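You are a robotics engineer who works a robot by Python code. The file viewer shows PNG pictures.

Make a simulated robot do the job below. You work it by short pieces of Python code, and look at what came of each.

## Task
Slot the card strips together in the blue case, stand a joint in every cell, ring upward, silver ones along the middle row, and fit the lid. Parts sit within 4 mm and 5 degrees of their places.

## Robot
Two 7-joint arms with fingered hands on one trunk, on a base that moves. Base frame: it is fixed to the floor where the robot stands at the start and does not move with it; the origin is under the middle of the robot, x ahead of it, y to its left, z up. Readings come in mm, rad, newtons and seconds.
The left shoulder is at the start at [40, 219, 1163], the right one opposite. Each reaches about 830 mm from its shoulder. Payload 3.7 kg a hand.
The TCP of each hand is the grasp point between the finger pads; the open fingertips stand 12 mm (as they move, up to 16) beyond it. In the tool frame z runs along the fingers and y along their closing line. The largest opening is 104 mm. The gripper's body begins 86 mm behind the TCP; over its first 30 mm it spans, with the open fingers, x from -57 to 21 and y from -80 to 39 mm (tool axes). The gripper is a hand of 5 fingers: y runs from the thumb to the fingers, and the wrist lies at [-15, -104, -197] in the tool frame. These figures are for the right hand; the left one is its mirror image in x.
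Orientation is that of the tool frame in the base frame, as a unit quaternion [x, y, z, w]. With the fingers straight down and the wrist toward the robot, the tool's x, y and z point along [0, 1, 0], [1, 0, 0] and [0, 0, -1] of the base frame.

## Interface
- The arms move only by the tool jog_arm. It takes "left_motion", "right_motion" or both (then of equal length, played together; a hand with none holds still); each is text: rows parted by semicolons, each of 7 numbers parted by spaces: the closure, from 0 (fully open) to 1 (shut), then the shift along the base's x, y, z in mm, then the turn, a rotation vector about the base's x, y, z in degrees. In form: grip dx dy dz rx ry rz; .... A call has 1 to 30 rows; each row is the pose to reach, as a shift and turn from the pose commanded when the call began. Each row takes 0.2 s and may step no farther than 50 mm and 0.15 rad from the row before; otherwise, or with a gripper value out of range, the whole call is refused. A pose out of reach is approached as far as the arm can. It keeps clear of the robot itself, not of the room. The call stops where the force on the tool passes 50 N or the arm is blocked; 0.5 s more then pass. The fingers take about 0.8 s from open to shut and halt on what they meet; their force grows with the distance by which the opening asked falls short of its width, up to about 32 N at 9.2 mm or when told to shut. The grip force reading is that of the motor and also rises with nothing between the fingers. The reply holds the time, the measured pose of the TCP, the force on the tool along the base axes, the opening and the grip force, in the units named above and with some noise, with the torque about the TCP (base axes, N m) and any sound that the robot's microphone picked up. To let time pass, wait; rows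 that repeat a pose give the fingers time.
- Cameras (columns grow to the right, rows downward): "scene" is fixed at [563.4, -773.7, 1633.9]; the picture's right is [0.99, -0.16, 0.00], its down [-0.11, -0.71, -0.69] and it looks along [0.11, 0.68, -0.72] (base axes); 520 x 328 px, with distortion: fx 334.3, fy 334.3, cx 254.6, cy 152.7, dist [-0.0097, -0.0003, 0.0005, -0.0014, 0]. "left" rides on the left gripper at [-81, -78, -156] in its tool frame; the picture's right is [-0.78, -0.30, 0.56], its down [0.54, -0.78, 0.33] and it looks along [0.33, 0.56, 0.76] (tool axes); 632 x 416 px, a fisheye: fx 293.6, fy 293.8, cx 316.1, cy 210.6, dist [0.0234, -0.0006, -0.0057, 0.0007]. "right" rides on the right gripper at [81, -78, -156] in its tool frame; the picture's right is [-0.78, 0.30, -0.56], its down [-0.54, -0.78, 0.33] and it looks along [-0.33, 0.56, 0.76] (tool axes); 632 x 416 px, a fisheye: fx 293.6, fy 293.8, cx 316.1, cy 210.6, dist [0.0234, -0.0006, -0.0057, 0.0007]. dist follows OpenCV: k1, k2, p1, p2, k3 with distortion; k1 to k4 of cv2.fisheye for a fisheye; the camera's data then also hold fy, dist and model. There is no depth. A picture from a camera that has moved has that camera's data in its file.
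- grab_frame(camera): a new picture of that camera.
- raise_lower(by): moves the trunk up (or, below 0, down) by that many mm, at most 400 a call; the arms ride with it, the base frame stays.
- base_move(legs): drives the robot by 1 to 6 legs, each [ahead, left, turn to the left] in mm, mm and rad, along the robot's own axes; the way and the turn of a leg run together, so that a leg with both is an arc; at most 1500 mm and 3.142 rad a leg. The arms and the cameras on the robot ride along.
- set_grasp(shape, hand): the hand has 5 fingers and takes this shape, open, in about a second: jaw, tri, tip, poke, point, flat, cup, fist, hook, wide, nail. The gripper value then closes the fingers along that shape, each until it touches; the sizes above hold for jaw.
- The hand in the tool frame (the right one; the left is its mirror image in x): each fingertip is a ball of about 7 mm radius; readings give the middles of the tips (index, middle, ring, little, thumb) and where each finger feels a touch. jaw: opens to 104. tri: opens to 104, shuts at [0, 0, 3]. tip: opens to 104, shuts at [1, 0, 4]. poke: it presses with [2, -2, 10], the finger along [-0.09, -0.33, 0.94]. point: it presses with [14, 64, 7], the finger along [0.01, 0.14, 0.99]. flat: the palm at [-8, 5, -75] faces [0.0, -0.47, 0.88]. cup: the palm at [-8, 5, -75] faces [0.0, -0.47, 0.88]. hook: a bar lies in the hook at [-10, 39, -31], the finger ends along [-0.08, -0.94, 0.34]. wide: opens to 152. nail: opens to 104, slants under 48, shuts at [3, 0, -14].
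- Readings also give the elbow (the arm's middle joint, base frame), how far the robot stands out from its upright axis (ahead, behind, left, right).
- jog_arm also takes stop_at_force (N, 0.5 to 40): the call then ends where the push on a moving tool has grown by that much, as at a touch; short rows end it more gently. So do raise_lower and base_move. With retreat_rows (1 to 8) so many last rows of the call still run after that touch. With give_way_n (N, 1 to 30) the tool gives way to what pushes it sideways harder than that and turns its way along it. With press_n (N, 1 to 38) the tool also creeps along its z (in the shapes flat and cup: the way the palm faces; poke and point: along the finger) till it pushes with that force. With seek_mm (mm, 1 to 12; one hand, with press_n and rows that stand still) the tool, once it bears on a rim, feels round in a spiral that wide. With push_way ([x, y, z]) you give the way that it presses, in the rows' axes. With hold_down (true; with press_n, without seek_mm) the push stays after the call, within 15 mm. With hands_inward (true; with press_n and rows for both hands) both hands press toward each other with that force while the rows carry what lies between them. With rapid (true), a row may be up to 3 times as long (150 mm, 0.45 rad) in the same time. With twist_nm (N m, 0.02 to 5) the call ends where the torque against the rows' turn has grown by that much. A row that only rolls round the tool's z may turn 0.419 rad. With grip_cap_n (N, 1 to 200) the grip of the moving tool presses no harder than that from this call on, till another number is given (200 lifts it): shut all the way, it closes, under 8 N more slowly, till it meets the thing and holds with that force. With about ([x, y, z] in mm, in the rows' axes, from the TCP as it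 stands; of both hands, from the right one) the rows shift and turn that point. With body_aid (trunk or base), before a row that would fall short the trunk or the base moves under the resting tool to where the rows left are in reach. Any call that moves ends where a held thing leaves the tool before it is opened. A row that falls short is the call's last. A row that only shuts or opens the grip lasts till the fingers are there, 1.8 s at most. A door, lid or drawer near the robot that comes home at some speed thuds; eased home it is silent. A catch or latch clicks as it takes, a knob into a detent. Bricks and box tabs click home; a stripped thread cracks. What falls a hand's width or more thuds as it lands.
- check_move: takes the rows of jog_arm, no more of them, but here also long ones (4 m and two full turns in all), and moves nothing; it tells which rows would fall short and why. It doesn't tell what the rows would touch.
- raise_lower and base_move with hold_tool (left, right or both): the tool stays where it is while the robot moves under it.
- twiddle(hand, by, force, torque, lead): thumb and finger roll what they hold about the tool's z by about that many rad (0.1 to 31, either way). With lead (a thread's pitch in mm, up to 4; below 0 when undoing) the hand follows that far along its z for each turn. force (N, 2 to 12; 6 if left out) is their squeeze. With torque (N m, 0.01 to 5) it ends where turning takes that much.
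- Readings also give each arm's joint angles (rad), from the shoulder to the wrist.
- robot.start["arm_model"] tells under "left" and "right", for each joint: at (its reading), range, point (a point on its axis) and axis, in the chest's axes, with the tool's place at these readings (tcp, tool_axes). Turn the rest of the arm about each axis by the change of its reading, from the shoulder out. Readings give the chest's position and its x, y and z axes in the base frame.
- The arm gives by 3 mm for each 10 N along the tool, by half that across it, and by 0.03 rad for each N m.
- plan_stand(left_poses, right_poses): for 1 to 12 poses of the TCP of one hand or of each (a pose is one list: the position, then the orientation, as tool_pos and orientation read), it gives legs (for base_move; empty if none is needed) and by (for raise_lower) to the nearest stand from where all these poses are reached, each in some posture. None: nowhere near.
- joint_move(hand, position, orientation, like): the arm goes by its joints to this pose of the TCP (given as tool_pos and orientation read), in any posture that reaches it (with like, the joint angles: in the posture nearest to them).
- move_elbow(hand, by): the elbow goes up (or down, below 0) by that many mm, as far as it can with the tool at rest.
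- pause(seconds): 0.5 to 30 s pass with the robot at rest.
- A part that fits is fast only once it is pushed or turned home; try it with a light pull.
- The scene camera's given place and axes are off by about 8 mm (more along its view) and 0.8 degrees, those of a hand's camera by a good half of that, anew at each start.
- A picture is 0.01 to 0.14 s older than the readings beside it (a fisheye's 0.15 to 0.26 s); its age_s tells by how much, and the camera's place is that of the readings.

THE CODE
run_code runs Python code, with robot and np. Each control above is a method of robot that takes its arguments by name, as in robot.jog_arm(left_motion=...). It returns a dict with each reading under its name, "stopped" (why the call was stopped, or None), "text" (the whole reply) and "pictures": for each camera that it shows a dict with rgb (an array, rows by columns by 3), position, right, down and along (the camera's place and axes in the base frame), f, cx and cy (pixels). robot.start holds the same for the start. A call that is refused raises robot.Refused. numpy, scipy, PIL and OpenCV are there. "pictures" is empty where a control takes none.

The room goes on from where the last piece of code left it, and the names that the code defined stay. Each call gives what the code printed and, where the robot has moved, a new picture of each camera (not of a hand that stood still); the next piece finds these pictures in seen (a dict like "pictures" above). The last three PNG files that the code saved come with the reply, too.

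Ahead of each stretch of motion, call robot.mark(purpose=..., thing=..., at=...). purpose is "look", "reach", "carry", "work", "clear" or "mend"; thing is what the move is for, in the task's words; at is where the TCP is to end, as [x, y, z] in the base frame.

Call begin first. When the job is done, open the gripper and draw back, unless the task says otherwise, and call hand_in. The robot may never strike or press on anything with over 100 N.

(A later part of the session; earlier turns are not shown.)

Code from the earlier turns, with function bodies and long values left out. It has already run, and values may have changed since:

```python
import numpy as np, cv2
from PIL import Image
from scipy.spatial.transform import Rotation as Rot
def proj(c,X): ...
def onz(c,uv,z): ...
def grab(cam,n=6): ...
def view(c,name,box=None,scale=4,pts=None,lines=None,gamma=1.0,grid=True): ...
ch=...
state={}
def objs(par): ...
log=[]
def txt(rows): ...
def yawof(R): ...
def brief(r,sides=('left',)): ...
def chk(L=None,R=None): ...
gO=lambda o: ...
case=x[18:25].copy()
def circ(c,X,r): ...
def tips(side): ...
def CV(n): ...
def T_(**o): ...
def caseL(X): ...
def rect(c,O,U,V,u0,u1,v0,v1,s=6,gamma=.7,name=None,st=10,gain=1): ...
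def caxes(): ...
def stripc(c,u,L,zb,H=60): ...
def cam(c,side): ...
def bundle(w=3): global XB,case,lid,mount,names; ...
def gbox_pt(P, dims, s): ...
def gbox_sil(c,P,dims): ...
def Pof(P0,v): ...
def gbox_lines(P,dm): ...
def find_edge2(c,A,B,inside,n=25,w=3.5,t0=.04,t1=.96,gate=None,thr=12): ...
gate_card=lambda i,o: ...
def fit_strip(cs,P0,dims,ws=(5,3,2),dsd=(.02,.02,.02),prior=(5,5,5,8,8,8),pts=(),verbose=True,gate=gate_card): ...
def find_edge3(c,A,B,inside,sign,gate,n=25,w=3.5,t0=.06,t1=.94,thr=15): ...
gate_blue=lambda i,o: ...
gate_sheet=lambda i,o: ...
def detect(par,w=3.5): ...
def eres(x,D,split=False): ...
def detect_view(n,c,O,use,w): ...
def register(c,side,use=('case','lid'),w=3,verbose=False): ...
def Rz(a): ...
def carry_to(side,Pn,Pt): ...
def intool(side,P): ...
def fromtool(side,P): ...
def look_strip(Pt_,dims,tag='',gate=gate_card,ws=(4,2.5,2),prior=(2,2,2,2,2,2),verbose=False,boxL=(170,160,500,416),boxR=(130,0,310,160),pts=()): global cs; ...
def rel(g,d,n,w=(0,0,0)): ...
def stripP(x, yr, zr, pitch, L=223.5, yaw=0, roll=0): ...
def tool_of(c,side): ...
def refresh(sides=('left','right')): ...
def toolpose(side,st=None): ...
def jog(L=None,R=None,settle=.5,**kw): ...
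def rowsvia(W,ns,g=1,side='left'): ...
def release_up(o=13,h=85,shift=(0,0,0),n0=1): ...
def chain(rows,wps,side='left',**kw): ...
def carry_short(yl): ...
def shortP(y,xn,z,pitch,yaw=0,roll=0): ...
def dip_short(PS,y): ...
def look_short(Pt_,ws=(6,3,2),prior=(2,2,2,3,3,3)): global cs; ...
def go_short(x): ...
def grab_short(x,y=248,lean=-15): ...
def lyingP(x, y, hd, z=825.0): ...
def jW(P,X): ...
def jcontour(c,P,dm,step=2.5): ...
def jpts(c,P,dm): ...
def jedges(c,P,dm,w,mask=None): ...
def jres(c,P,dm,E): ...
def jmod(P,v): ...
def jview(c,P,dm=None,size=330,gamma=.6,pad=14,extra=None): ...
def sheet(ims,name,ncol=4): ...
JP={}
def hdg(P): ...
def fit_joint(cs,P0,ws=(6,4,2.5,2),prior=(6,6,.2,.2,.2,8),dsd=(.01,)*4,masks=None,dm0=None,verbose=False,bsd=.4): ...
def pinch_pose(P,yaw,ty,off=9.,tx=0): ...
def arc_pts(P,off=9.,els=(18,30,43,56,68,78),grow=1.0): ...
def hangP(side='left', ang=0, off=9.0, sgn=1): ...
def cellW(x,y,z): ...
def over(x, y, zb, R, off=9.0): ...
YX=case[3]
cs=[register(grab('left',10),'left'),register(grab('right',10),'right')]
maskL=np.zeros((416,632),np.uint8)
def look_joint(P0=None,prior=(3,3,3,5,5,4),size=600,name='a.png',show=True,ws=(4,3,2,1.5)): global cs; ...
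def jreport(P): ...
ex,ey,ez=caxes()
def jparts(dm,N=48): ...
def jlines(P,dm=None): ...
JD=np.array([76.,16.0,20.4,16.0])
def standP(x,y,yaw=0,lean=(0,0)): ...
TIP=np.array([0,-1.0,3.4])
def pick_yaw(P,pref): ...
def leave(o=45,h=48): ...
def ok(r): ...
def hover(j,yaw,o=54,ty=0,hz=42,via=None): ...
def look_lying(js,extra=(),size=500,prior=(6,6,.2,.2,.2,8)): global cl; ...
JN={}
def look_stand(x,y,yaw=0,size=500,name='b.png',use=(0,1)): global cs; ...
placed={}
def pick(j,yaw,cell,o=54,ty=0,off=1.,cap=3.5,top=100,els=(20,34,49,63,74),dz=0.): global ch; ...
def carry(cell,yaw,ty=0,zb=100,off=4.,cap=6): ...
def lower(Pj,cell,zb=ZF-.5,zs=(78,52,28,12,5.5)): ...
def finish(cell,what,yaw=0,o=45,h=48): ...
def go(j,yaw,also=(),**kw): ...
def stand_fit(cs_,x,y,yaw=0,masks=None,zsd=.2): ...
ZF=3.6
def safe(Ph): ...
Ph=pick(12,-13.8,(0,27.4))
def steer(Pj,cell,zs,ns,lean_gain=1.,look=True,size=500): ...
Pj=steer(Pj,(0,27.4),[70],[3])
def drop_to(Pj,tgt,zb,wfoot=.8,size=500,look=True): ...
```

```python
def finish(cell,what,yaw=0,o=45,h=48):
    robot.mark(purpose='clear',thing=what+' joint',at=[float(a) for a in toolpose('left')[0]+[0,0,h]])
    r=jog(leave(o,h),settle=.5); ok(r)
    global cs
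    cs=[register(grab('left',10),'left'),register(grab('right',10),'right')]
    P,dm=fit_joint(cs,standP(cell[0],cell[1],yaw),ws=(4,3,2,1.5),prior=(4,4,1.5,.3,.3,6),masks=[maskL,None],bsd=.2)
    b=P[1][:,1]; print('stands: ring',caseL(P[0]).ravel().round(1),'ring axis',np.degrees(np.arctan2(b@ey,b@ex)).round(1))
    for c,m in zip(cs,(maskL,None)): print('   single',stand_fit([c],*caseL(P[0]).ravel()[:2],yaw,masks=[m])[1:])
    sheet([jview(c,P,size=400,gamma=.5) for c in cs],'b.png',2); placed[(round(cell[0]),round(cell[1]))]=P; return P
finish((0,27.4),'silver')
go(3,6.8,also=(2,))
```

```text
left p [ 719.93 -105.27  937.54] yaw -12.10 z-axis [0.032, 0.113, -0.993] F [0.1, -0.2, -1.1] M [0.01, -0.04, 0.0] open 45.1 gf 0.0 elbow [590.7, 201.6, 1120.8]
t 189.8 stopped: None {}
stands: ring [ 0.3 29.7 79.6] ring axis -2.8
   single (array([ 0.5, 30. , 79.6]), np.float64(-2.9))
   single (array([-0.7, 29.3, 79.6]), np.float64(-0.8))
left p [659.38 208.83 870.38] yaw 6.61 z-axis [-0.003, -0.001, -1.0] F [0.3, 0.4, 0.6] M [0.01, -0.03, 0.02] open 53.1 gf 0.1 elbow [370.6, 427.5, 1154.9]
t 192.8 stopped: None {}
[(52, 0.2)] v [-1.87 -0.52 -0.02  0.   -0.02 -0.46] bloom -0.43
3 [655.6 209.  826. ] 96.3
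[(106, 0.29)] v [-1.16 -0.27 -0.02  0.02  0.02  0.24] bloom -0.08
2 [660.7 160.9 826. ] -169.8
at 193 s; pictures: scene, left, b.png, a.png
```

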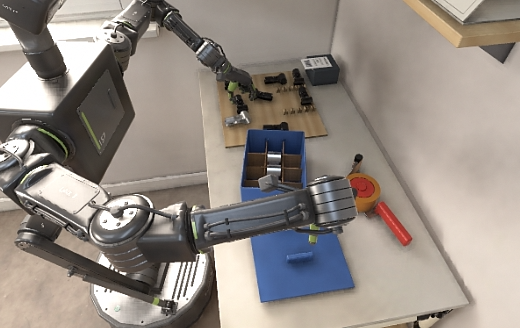

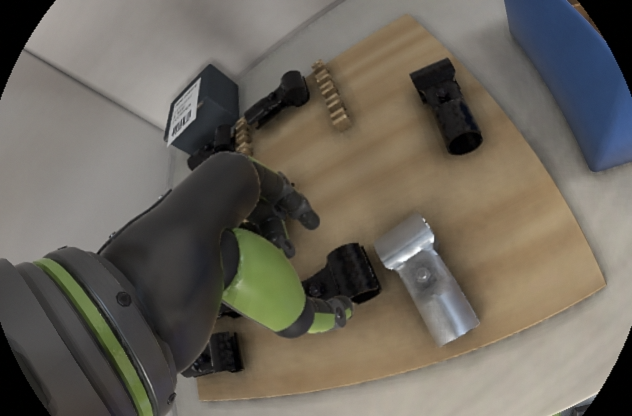

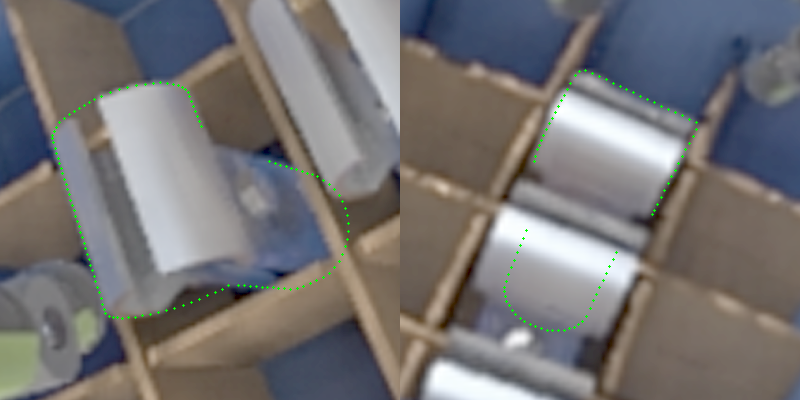

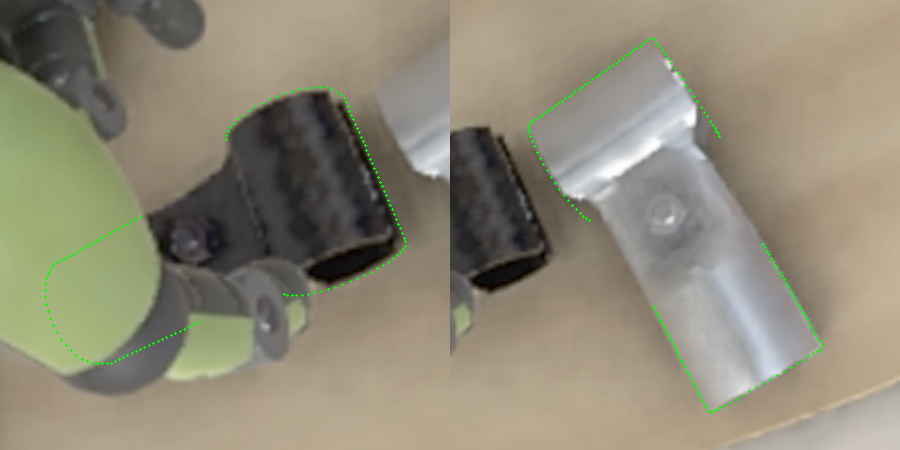

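```python
JP[3]=JN[3]; JP[2]=JN[2]
Ph=pick(3,6.3,(56,-83.2),off=3.5); safe(Ph)
Image.open('a.png').save('c.png')
Pj=carry((55.5,-83),YX,zb=104,off=5)
```

```text
left p [657.91 205.89 832.04] yaw 6.57 z-axis [-0.001, -0.001, -1.0] F [0.8, 0.1, 0.8] M [0.03, 0.0, -0.01] open 34.6 gf 3.5 elbow [384.9, 424.8, 1144.2]
t 195.5 stopped: None {'left_touch': [[0.0, 18.8, 3.9], None, None, None, [0.3, -21.2, 3.0]]}
left p [650.48 266.07 931.1 ] yaw 6.49 z-axis [-0.003, -0.003, -1.0] F [0.3, -0.6, -2.1] M [0.0, -0.03, 0.0] open 34.2 gf 3.2 elbow [307.9, 438.0, 1184.3]
t 197.5 stopped: None {'left_touch': [[0.4, 19.2, 3.6], None, None, None, [-0.7, -21.1, 2.8]]}
pinch in joint frame [-5.5  1.6 -1.1] lean (tool x,y) [ 1.  -1.8]
left p [ 746.35 -224.94  989.71] yaw -12.92 z-axis [0.007, -0.001, -1.0] F [-0.4, 0.7, -1.9] M [0.03, 0.02, 0.02] open 32.8 gf 5.7 elbow [601.2, 102.5, 1137.3]
t 201.8 stopped: None {'left_touch': [[-1.2, 19.4, 3.6], None, None, None, [-0.6, -20.9, 3.0]]}
[(53, 0.23), (48, 0.26)] v [-1.34 -0.32 -2.13  2.55 -2.23 -2.27] bloom -0.26
ring [ 54.  -84.8 174.8] foot [ 56.8 -80.9  99. ] foot lean x,y deg [2.1 2.9] ring axis deg -2.2
  pinch in joint frame [-7.   1.4 -1. ]
at 202 s; pictures: scene, left, c.png, a.png
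```

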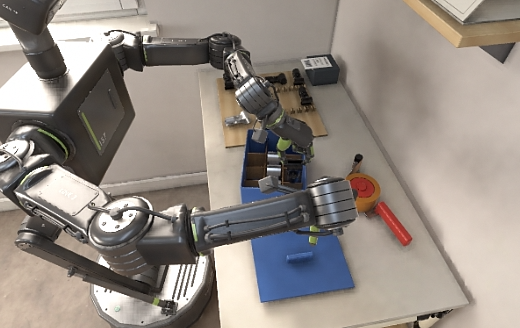

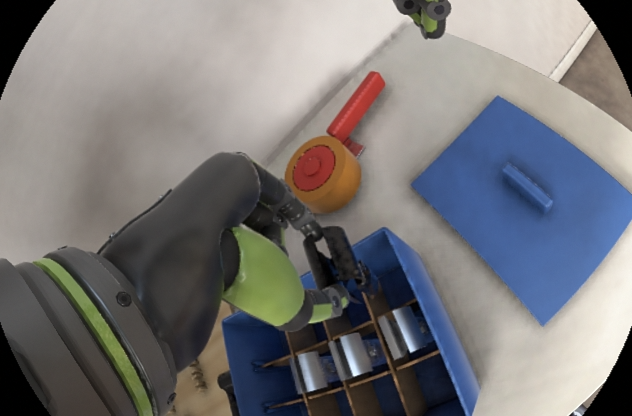

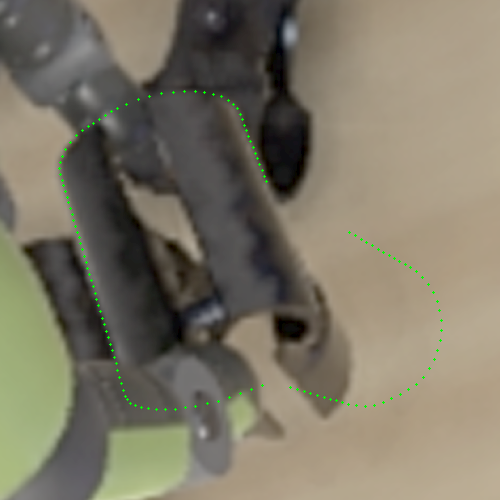

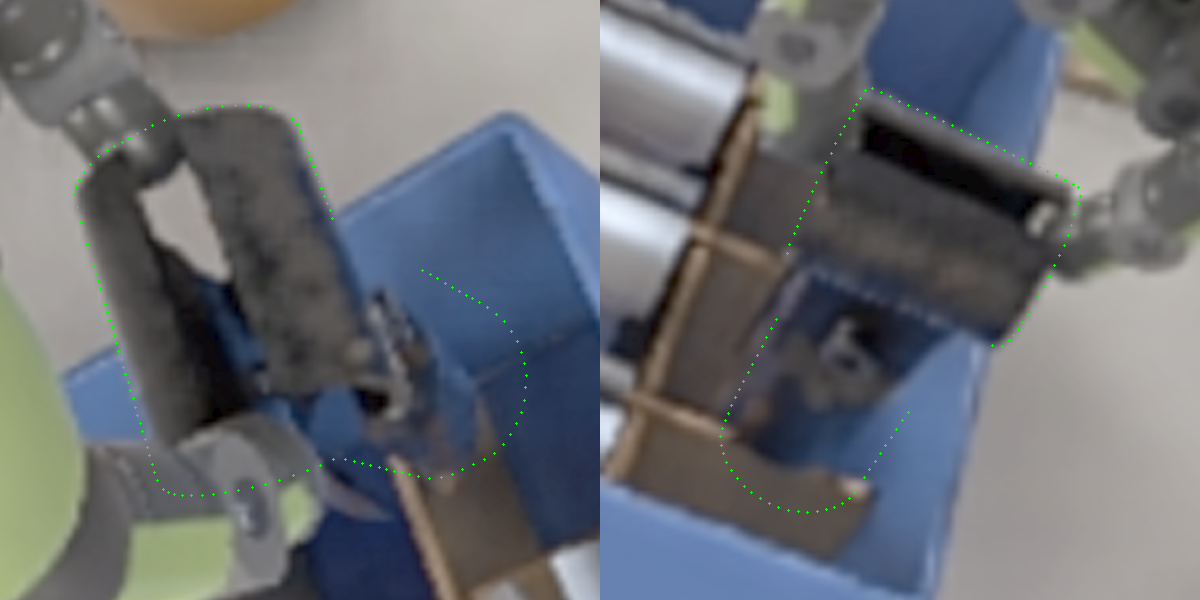

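```python
def jscore(cs_,P,masks):
    s=0;n=0
    for c,m in zip(cs_,masks):
        E=jedges(c,P,JD,1.5,m)
        if E:
            r=jres(c,P,JD,E); s+=sum((2. if e[0]==1 else 1.)*np.exp(-.5*(x/.6)**2) for e,x in zip(E,r))
    return s
def multi_fit(cs_,masks,angs=(-18,-12,-6,0,6,12,18),off=5,prior=(2.5,2.5,3,3,3,3),verbose=True):
    out=[]
    for an in angs:
        P,dm=fit_joint(cs_,hangP(ang=an,off=off),ws=(3,2,1.5),prior=prior,masks=masks,bsd=.25)
        p,R=toolpose('left'); b=R[:,1]; a=P[1][:,0]; hx=np.cross(b,[0,0,-1.]); hx/=np.linalg.norm(hx)
        out.append((jscore(cs_,P,masks),an,np.degrees(np.arcsin(a@hx)),P))
    if verbose: print([(an,round(l,1),round(s)) for s,an,l,P in out])
    return max(out,key=lambda o:o[0])[3]
Pj=multi_fit(cs,[maskL,None]); jreport(Pj)
sheet([jview(c,Pj,size=750,gamma=.55) for c in cs],'a.png',2)
Ph=multi_fit([ch],[maskL]) if False else None
```

```text
[(-18, np.float64(-21.4), 93), (-12, np.float64(-9.8), 107), (-6, np.float64(-7.6), 99), (0, np.float64(0.9), 92), (6, np.float64(9.8), 125), (12, np.float64(13.6), 119), (18, np.float64(19.9), 114)]
ring [ 53.7 -84.8 175. ] foot [ 55.3 -71.9 100.1] foot lean x,y deg [1.2 9.7] ring axis deg -1.5
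  pinch in joint frame [-6.7  1.6 -1.8]
at 202 s; pictures: a.png
```

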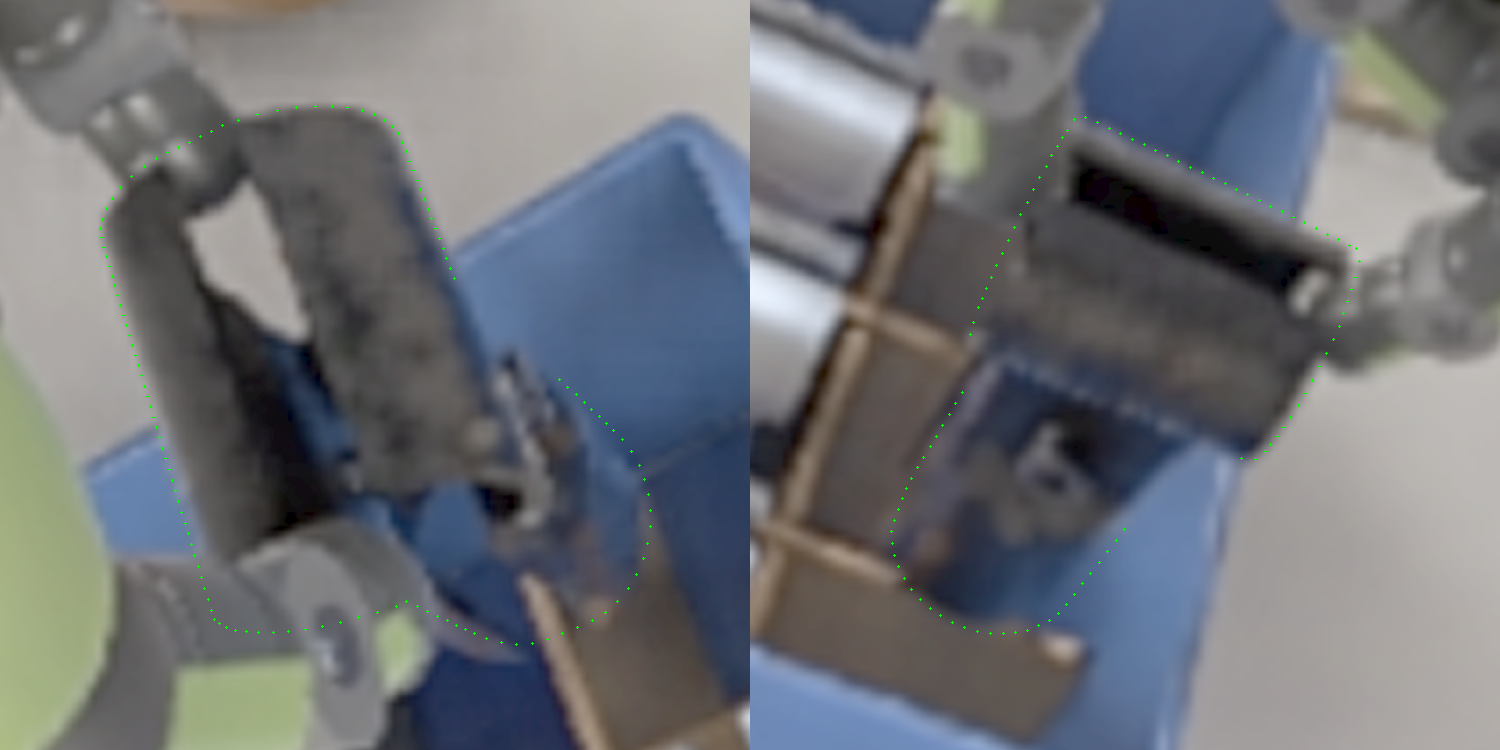

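```python
Pj=steer(Pj,(55.5,-83),[72],[3],size=700)
```

```text
left p [ 747.46 -218.85  963.4 ] yaw -11.64 z-axis [-0.045, -0.159, -0.986] F [0.8, 0.2, -1.6] M [-0.02, 0.02, 0.0] open 32.8 gf 5.7 elbow [596.5, 136.6, 1108.2]
t 202.8 stopped: None {'left_touch': [[-0.2, 18.6, 3.7], None, None, None, [1.8, -21.3, 3.2]]}
[(51, 0.17), (53, 0.42)] v [ 0.02  2.76  0.25 -0.25 -1.03  2.22] bloom -0.21
ring [ 54.9 -80.3 148.2] foot [ 56.3 -80.3  72.3] foot lean x,y deg [1.1 0. ] ring axis deg 2.2
  pinch in joint frame [-7.5  0.2 -1.7]
at 203 s; pictures: scene, left, a.png
```

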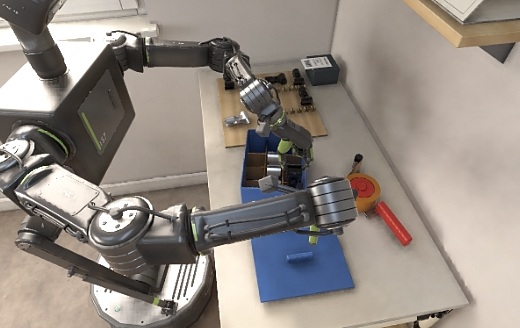

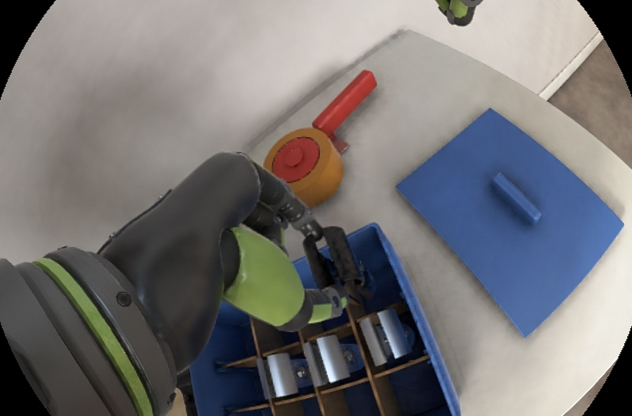

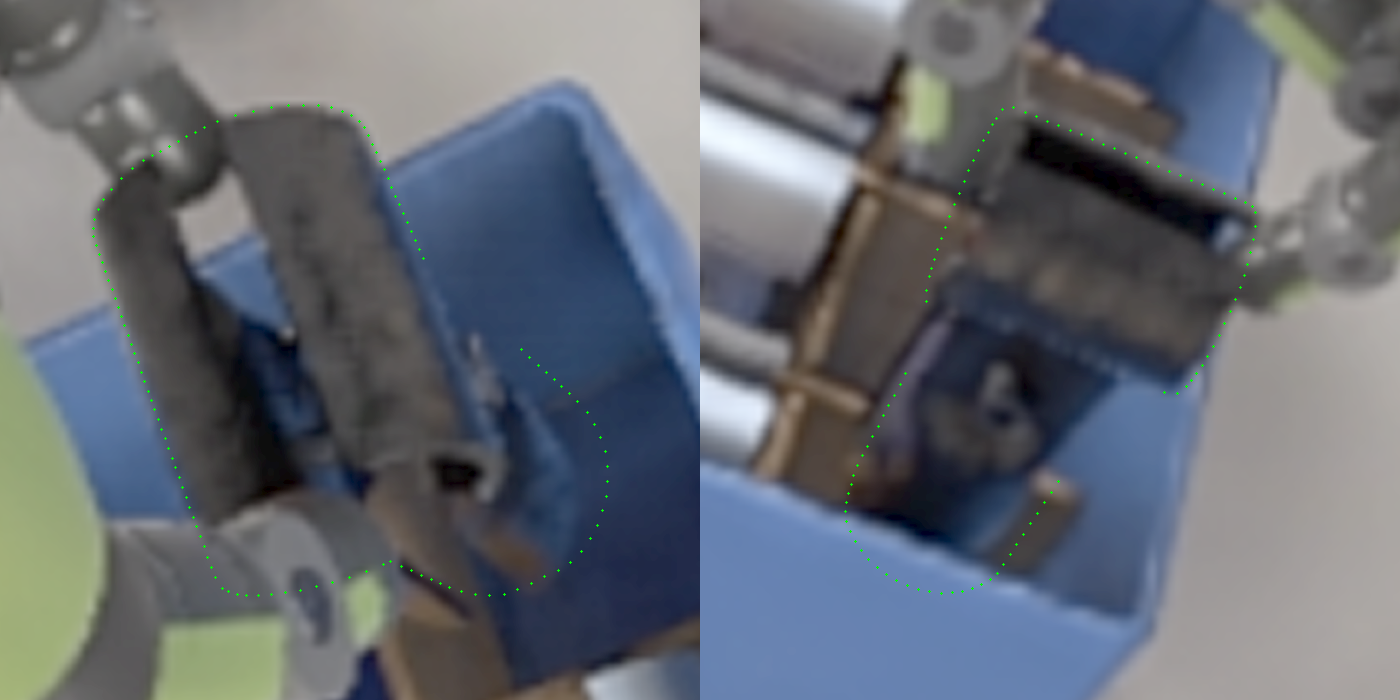

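```python
cs=[register(grab('left',24),'left'),register(grab('right',24),'right')]
def swingP(P,ang):
    p,R=toolpose('left'); piv=p+R@TIP; Q=Rot.from_rotvec(R[:,1]*np.radians(ang)).as_matrix()
    return (piv+Q@(P[0]-piv),Q@P[1])
def raw(c,box,s,gamma=.55):
    a=cv2.resize(c['rgb'][box[1]:box[3],box[0]:box[2]],None,fx=s,fy=s,interpolation=cv2.INTER_CUBIC); return (255*(a/255.)**gamma).astype(np.uint8)
box=(295,220,395,320)
Image.fromarray(np.hstack([raw(ch,box,7.5),raw(cs[0],box,7.5,.5)])).save('a.png')
view(cs[0],'b.png',(325,255,385,315),16,gamma=.5,lines=jlines(swingP(Pj,4)))
uv=proj(cs[1],Pj[0])[0]
view(cs[1],'c.png',(uv[0]-45,uv[1]-25,uv[0]+30,uv[1]+55),12,gamma=.5,lines=jlines(swingP(Pj,4)))
```

```text
at 203 s; pictures: a.png, b.png, c.png
```

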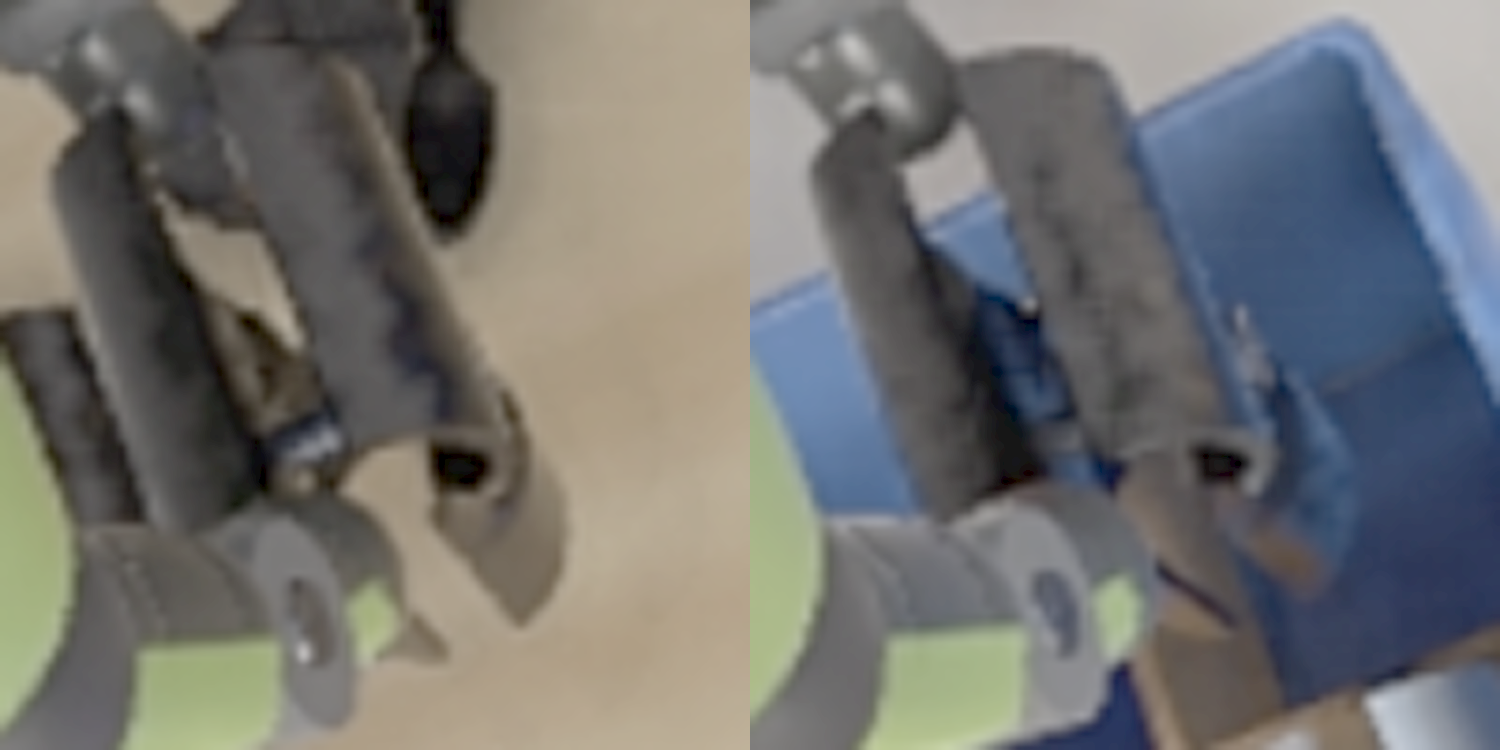

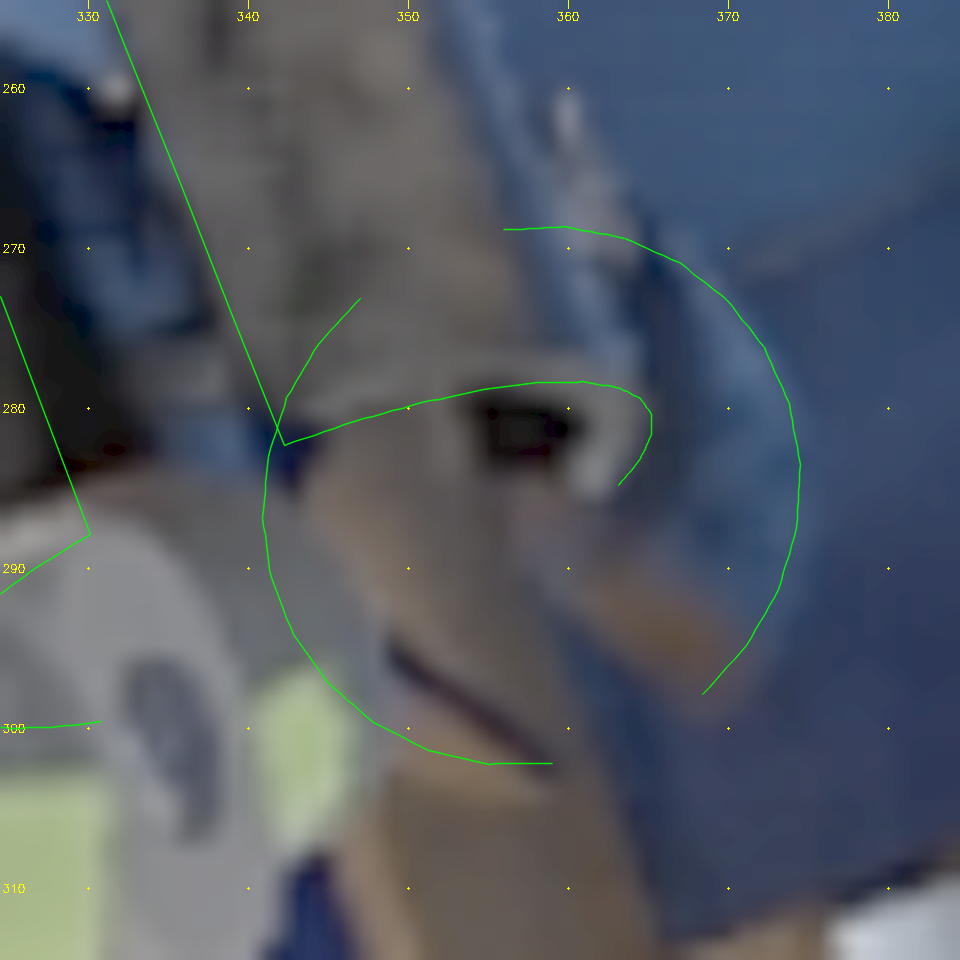

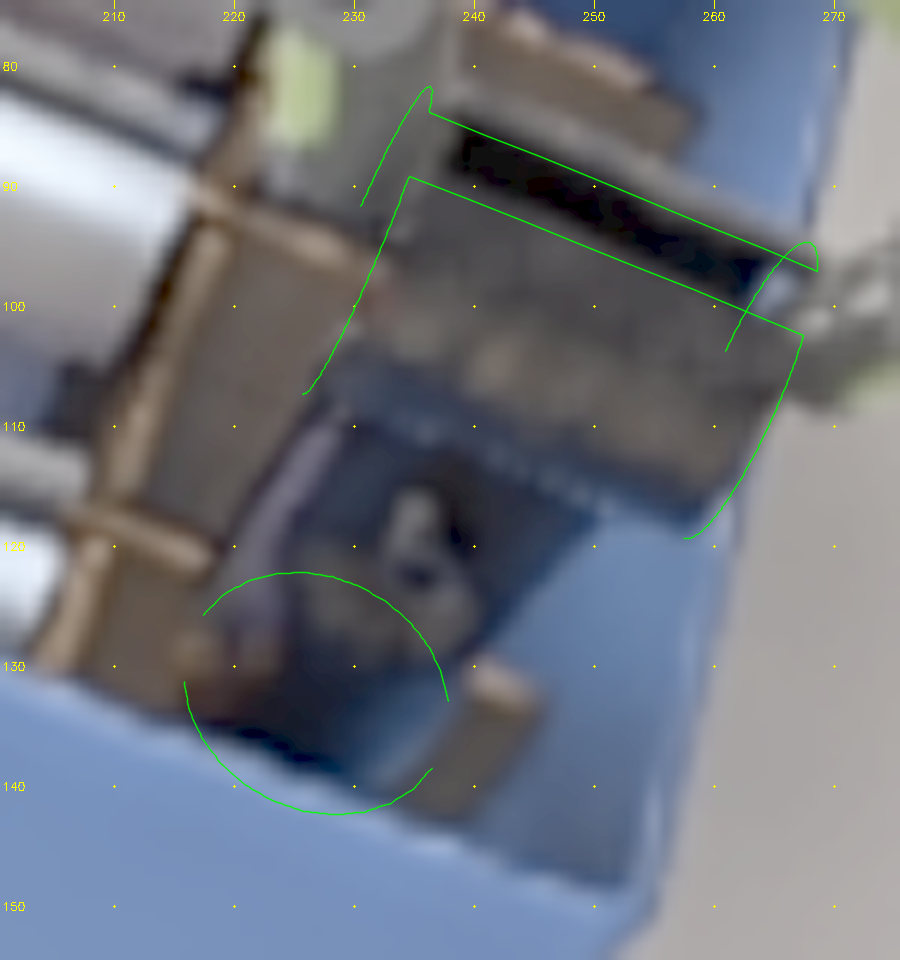

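```python
P_=swingP(Pj,3.5)
Q=Rot.from_rotvec(ey*np.radians(1.0)).as_matrix(); P_=(P_[0]+ex*.4,Q@P_[1]); 
Q=Rot.from_rotvec(np.array([0,0,1.])*np.radians(-1.2)).as_matrix(); P_=(P_[0],Q@P_[1]); jreport(P_)
Pj=steer(P_,(55.3,-83.2),[56,40,34.2],[1,1,1],size=600)
p,R=toolpose('left'); print('index ball',caseL(p+R@np.array(state['left_fingertips'][0])))
```

```text
ring [ 55.3 -79.9 148.2] foot [ 55.4 -75.2  72.3] foot lean x,y deg [0.1 3.5] ring axis deg 0.9
  pinch in joint frame [-7.5 -0.4 -1.7]
left p [ 747.11 -221.38  926.75] yaw -12.71 z-axis [-0.065, -0.213, -0.975] F [0.2, -0.4, -1.5] M [-0.01, 0.05, 0.02] open 32.8 gf 5.9 elbow [590.8, 143.5, 1084.2]
t 203.8 stopped: None {'left_touch': [[0.1, 18.5, 4.5], None, None, None, [0.7, -20.4, 2.8]]}
[(61, 0.17), (36, 0.37)] v [0.4  0.4  0.35 0.41 0.59 1.22] bloom -0.37
ring [ 55.6 -82.7 110.6] foot [ 54.7 -82.4  34.6] foot lean x,y deg [-0.7  0.3] ring axis deg 1.2
  pinch in joint frame [-8.5 -0.6 -1.5]
index ball [[ 79.25 -81.57 118.27]]
at 204 s; pictures: scene, left, a.png
```

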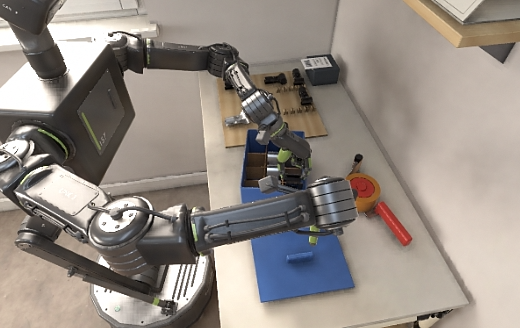

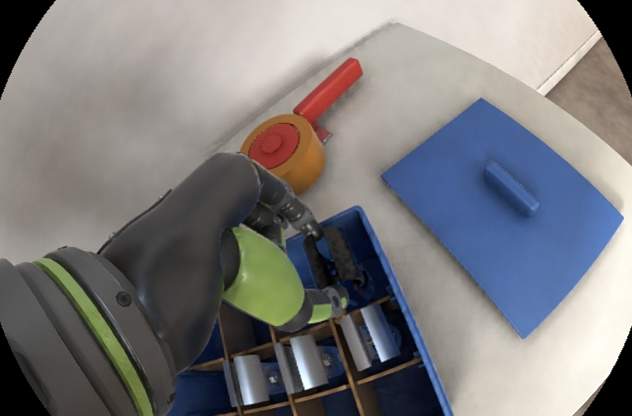

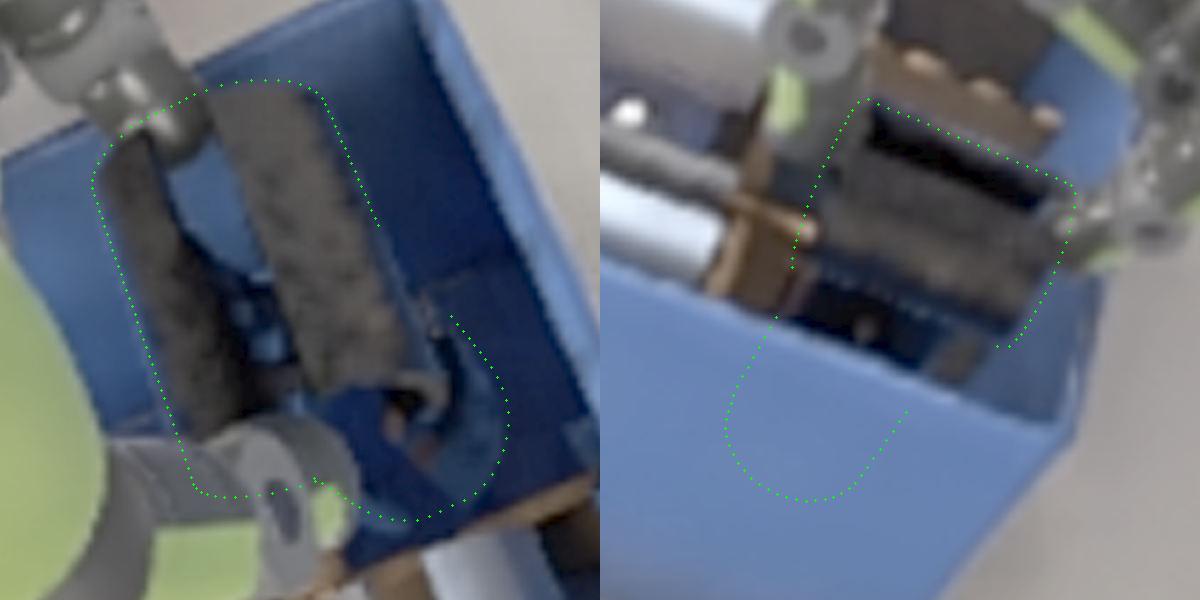

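```python
Pf=finish((55.5,-83.2),'black',o=54,h=26)
view(cs[0],'a.png',(300,220,420,340),9,gamma=.5,lines=jlines(Pf))
uv=proj(cs[1],Pf[0])[0]
view(cs[1],'c.png',(uv[0]-45,uv[1]-35,uv[0]+35,uv[1]+25),12,gamma=.5,lines=jlines(Pf))
print(log[-1]['text'][-300:])
```

```text
left p [ 746.3  -221.2   953.21] yaw -12.72 z-axis [-0.065, -0.214, -0.975] F [-0.1, -0.2, 0.3] M [-0.02, -0.03, -0.04] open 55.3 gf 0.2 elbow [595.0, 143.8, 1094.5]
t 205.6 stopped: None {}
stands: ring [ 53.9 -82.4  80.1] ring axis -6.0
   single (array([ 52.8, -83.5,  79.6]), np.float64(-3.4))
   single (array([ 55.1, -80.6,  79.6]), np.float64(-1.5))
rn about the tool's z of: [2.094, -1.745]
trunk travel left (down, up): [-395.0, 77.0]
robot x, y, heading: [188.9, -86.4, -0.253]
stands out: [691.0, 346.0, 386.0, 420.0]
chest position: [193.7, -80.7, 1157.8]
chest axes: [[0.9675, -0.2528, -0.0033], [0.2528, 0.9675, 0.0007], [0.003, -0.0015, 1.0]]
at 206 s; pictures: scene, left, b.png, a.png, c.png
```

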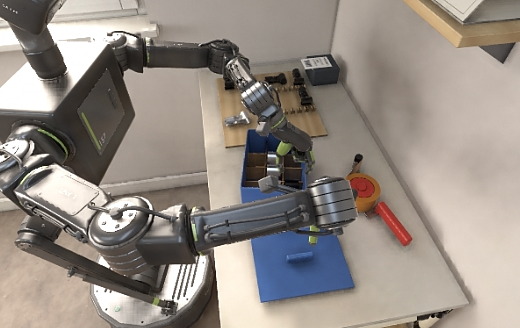

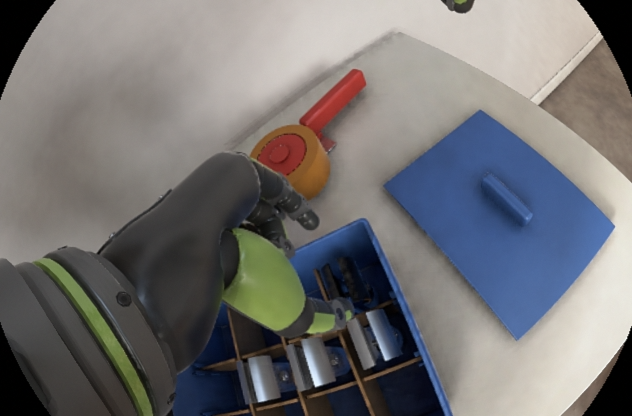

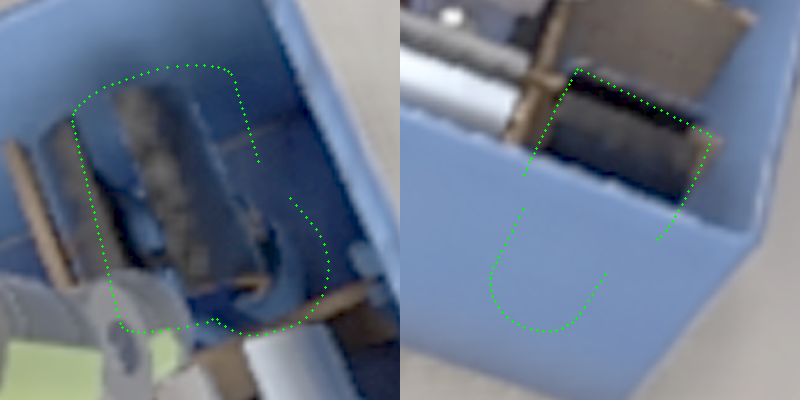

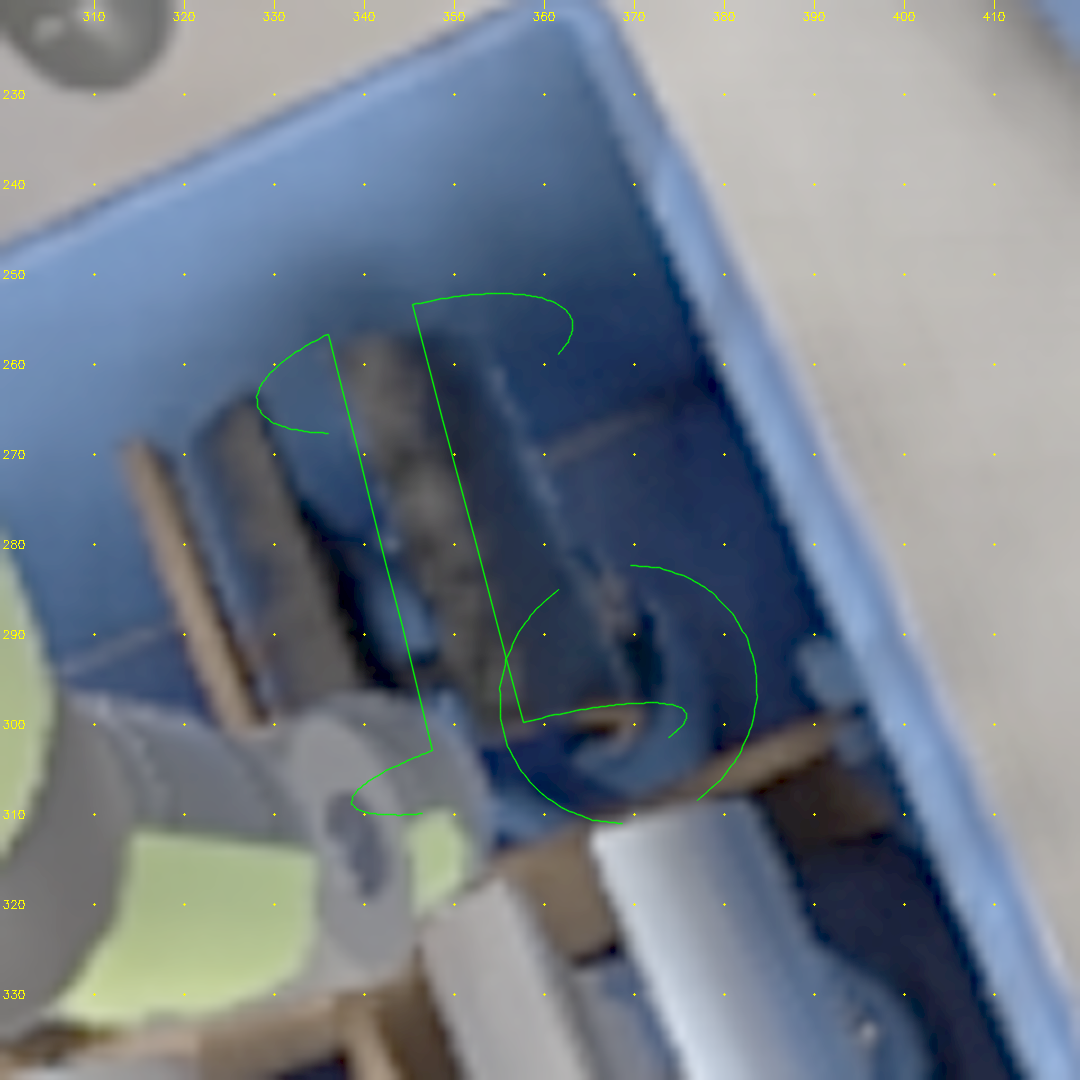

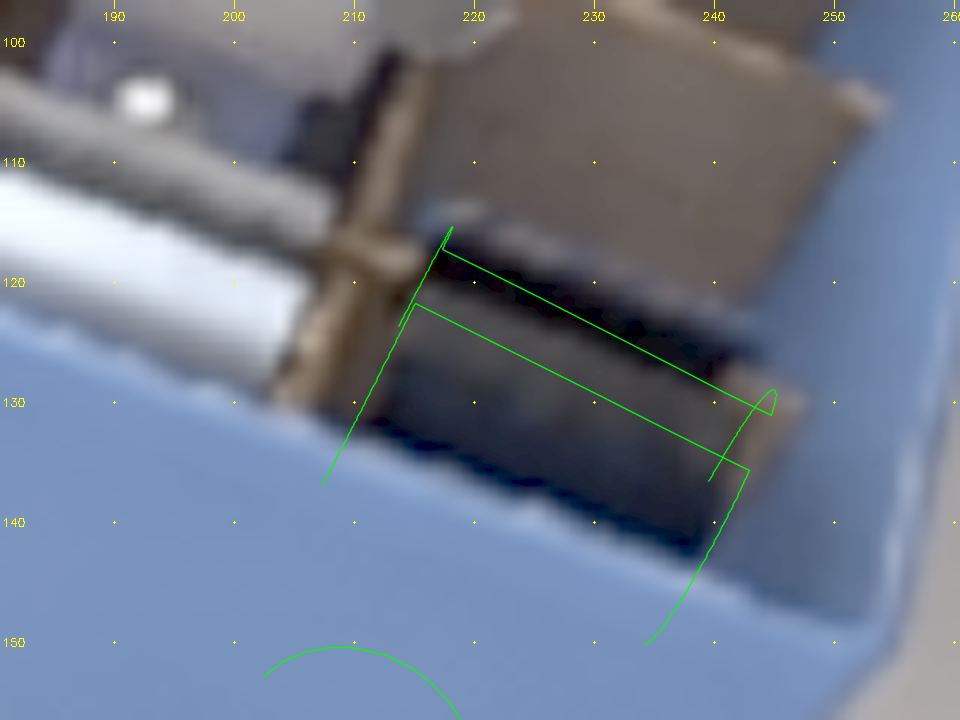

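```python
zt=case[2]+ZF+76+15.4
print(caseL(onz(cs[0],[(337.5,257.5),(353,302),(328,263)],zt)))
print(caseL(onz(cs[1],[(215,120),(241,130),(217.5,115.5),(243,126)],zt)))
Pf=standP(53.5,-76,2)
view(cs[0],'a.png',(300,220,420,340),9,gamma=.5,lines=jlines(Pf))
view(cs[1],'c.png',(uv[0]-45,uv[1]-35,uv[0]+35,uv[1]+25),12,gamma=.5,lines=jlines(Pf))
```

```text
[[ 73.56 -81.25  95.  ]
 [ 33.13 -80.33  95.  ]
 [ 72.6  -71.98  95.  ]]
[[ 32.35 -81.41  95.  ]
 [ 69.37 -80.56  95.  ]
 [ 33.53 -72.81  95.  ]
 [ 70.6  -72.85  95.  ]]
at 206 s; pictures: a.png, c.png
```

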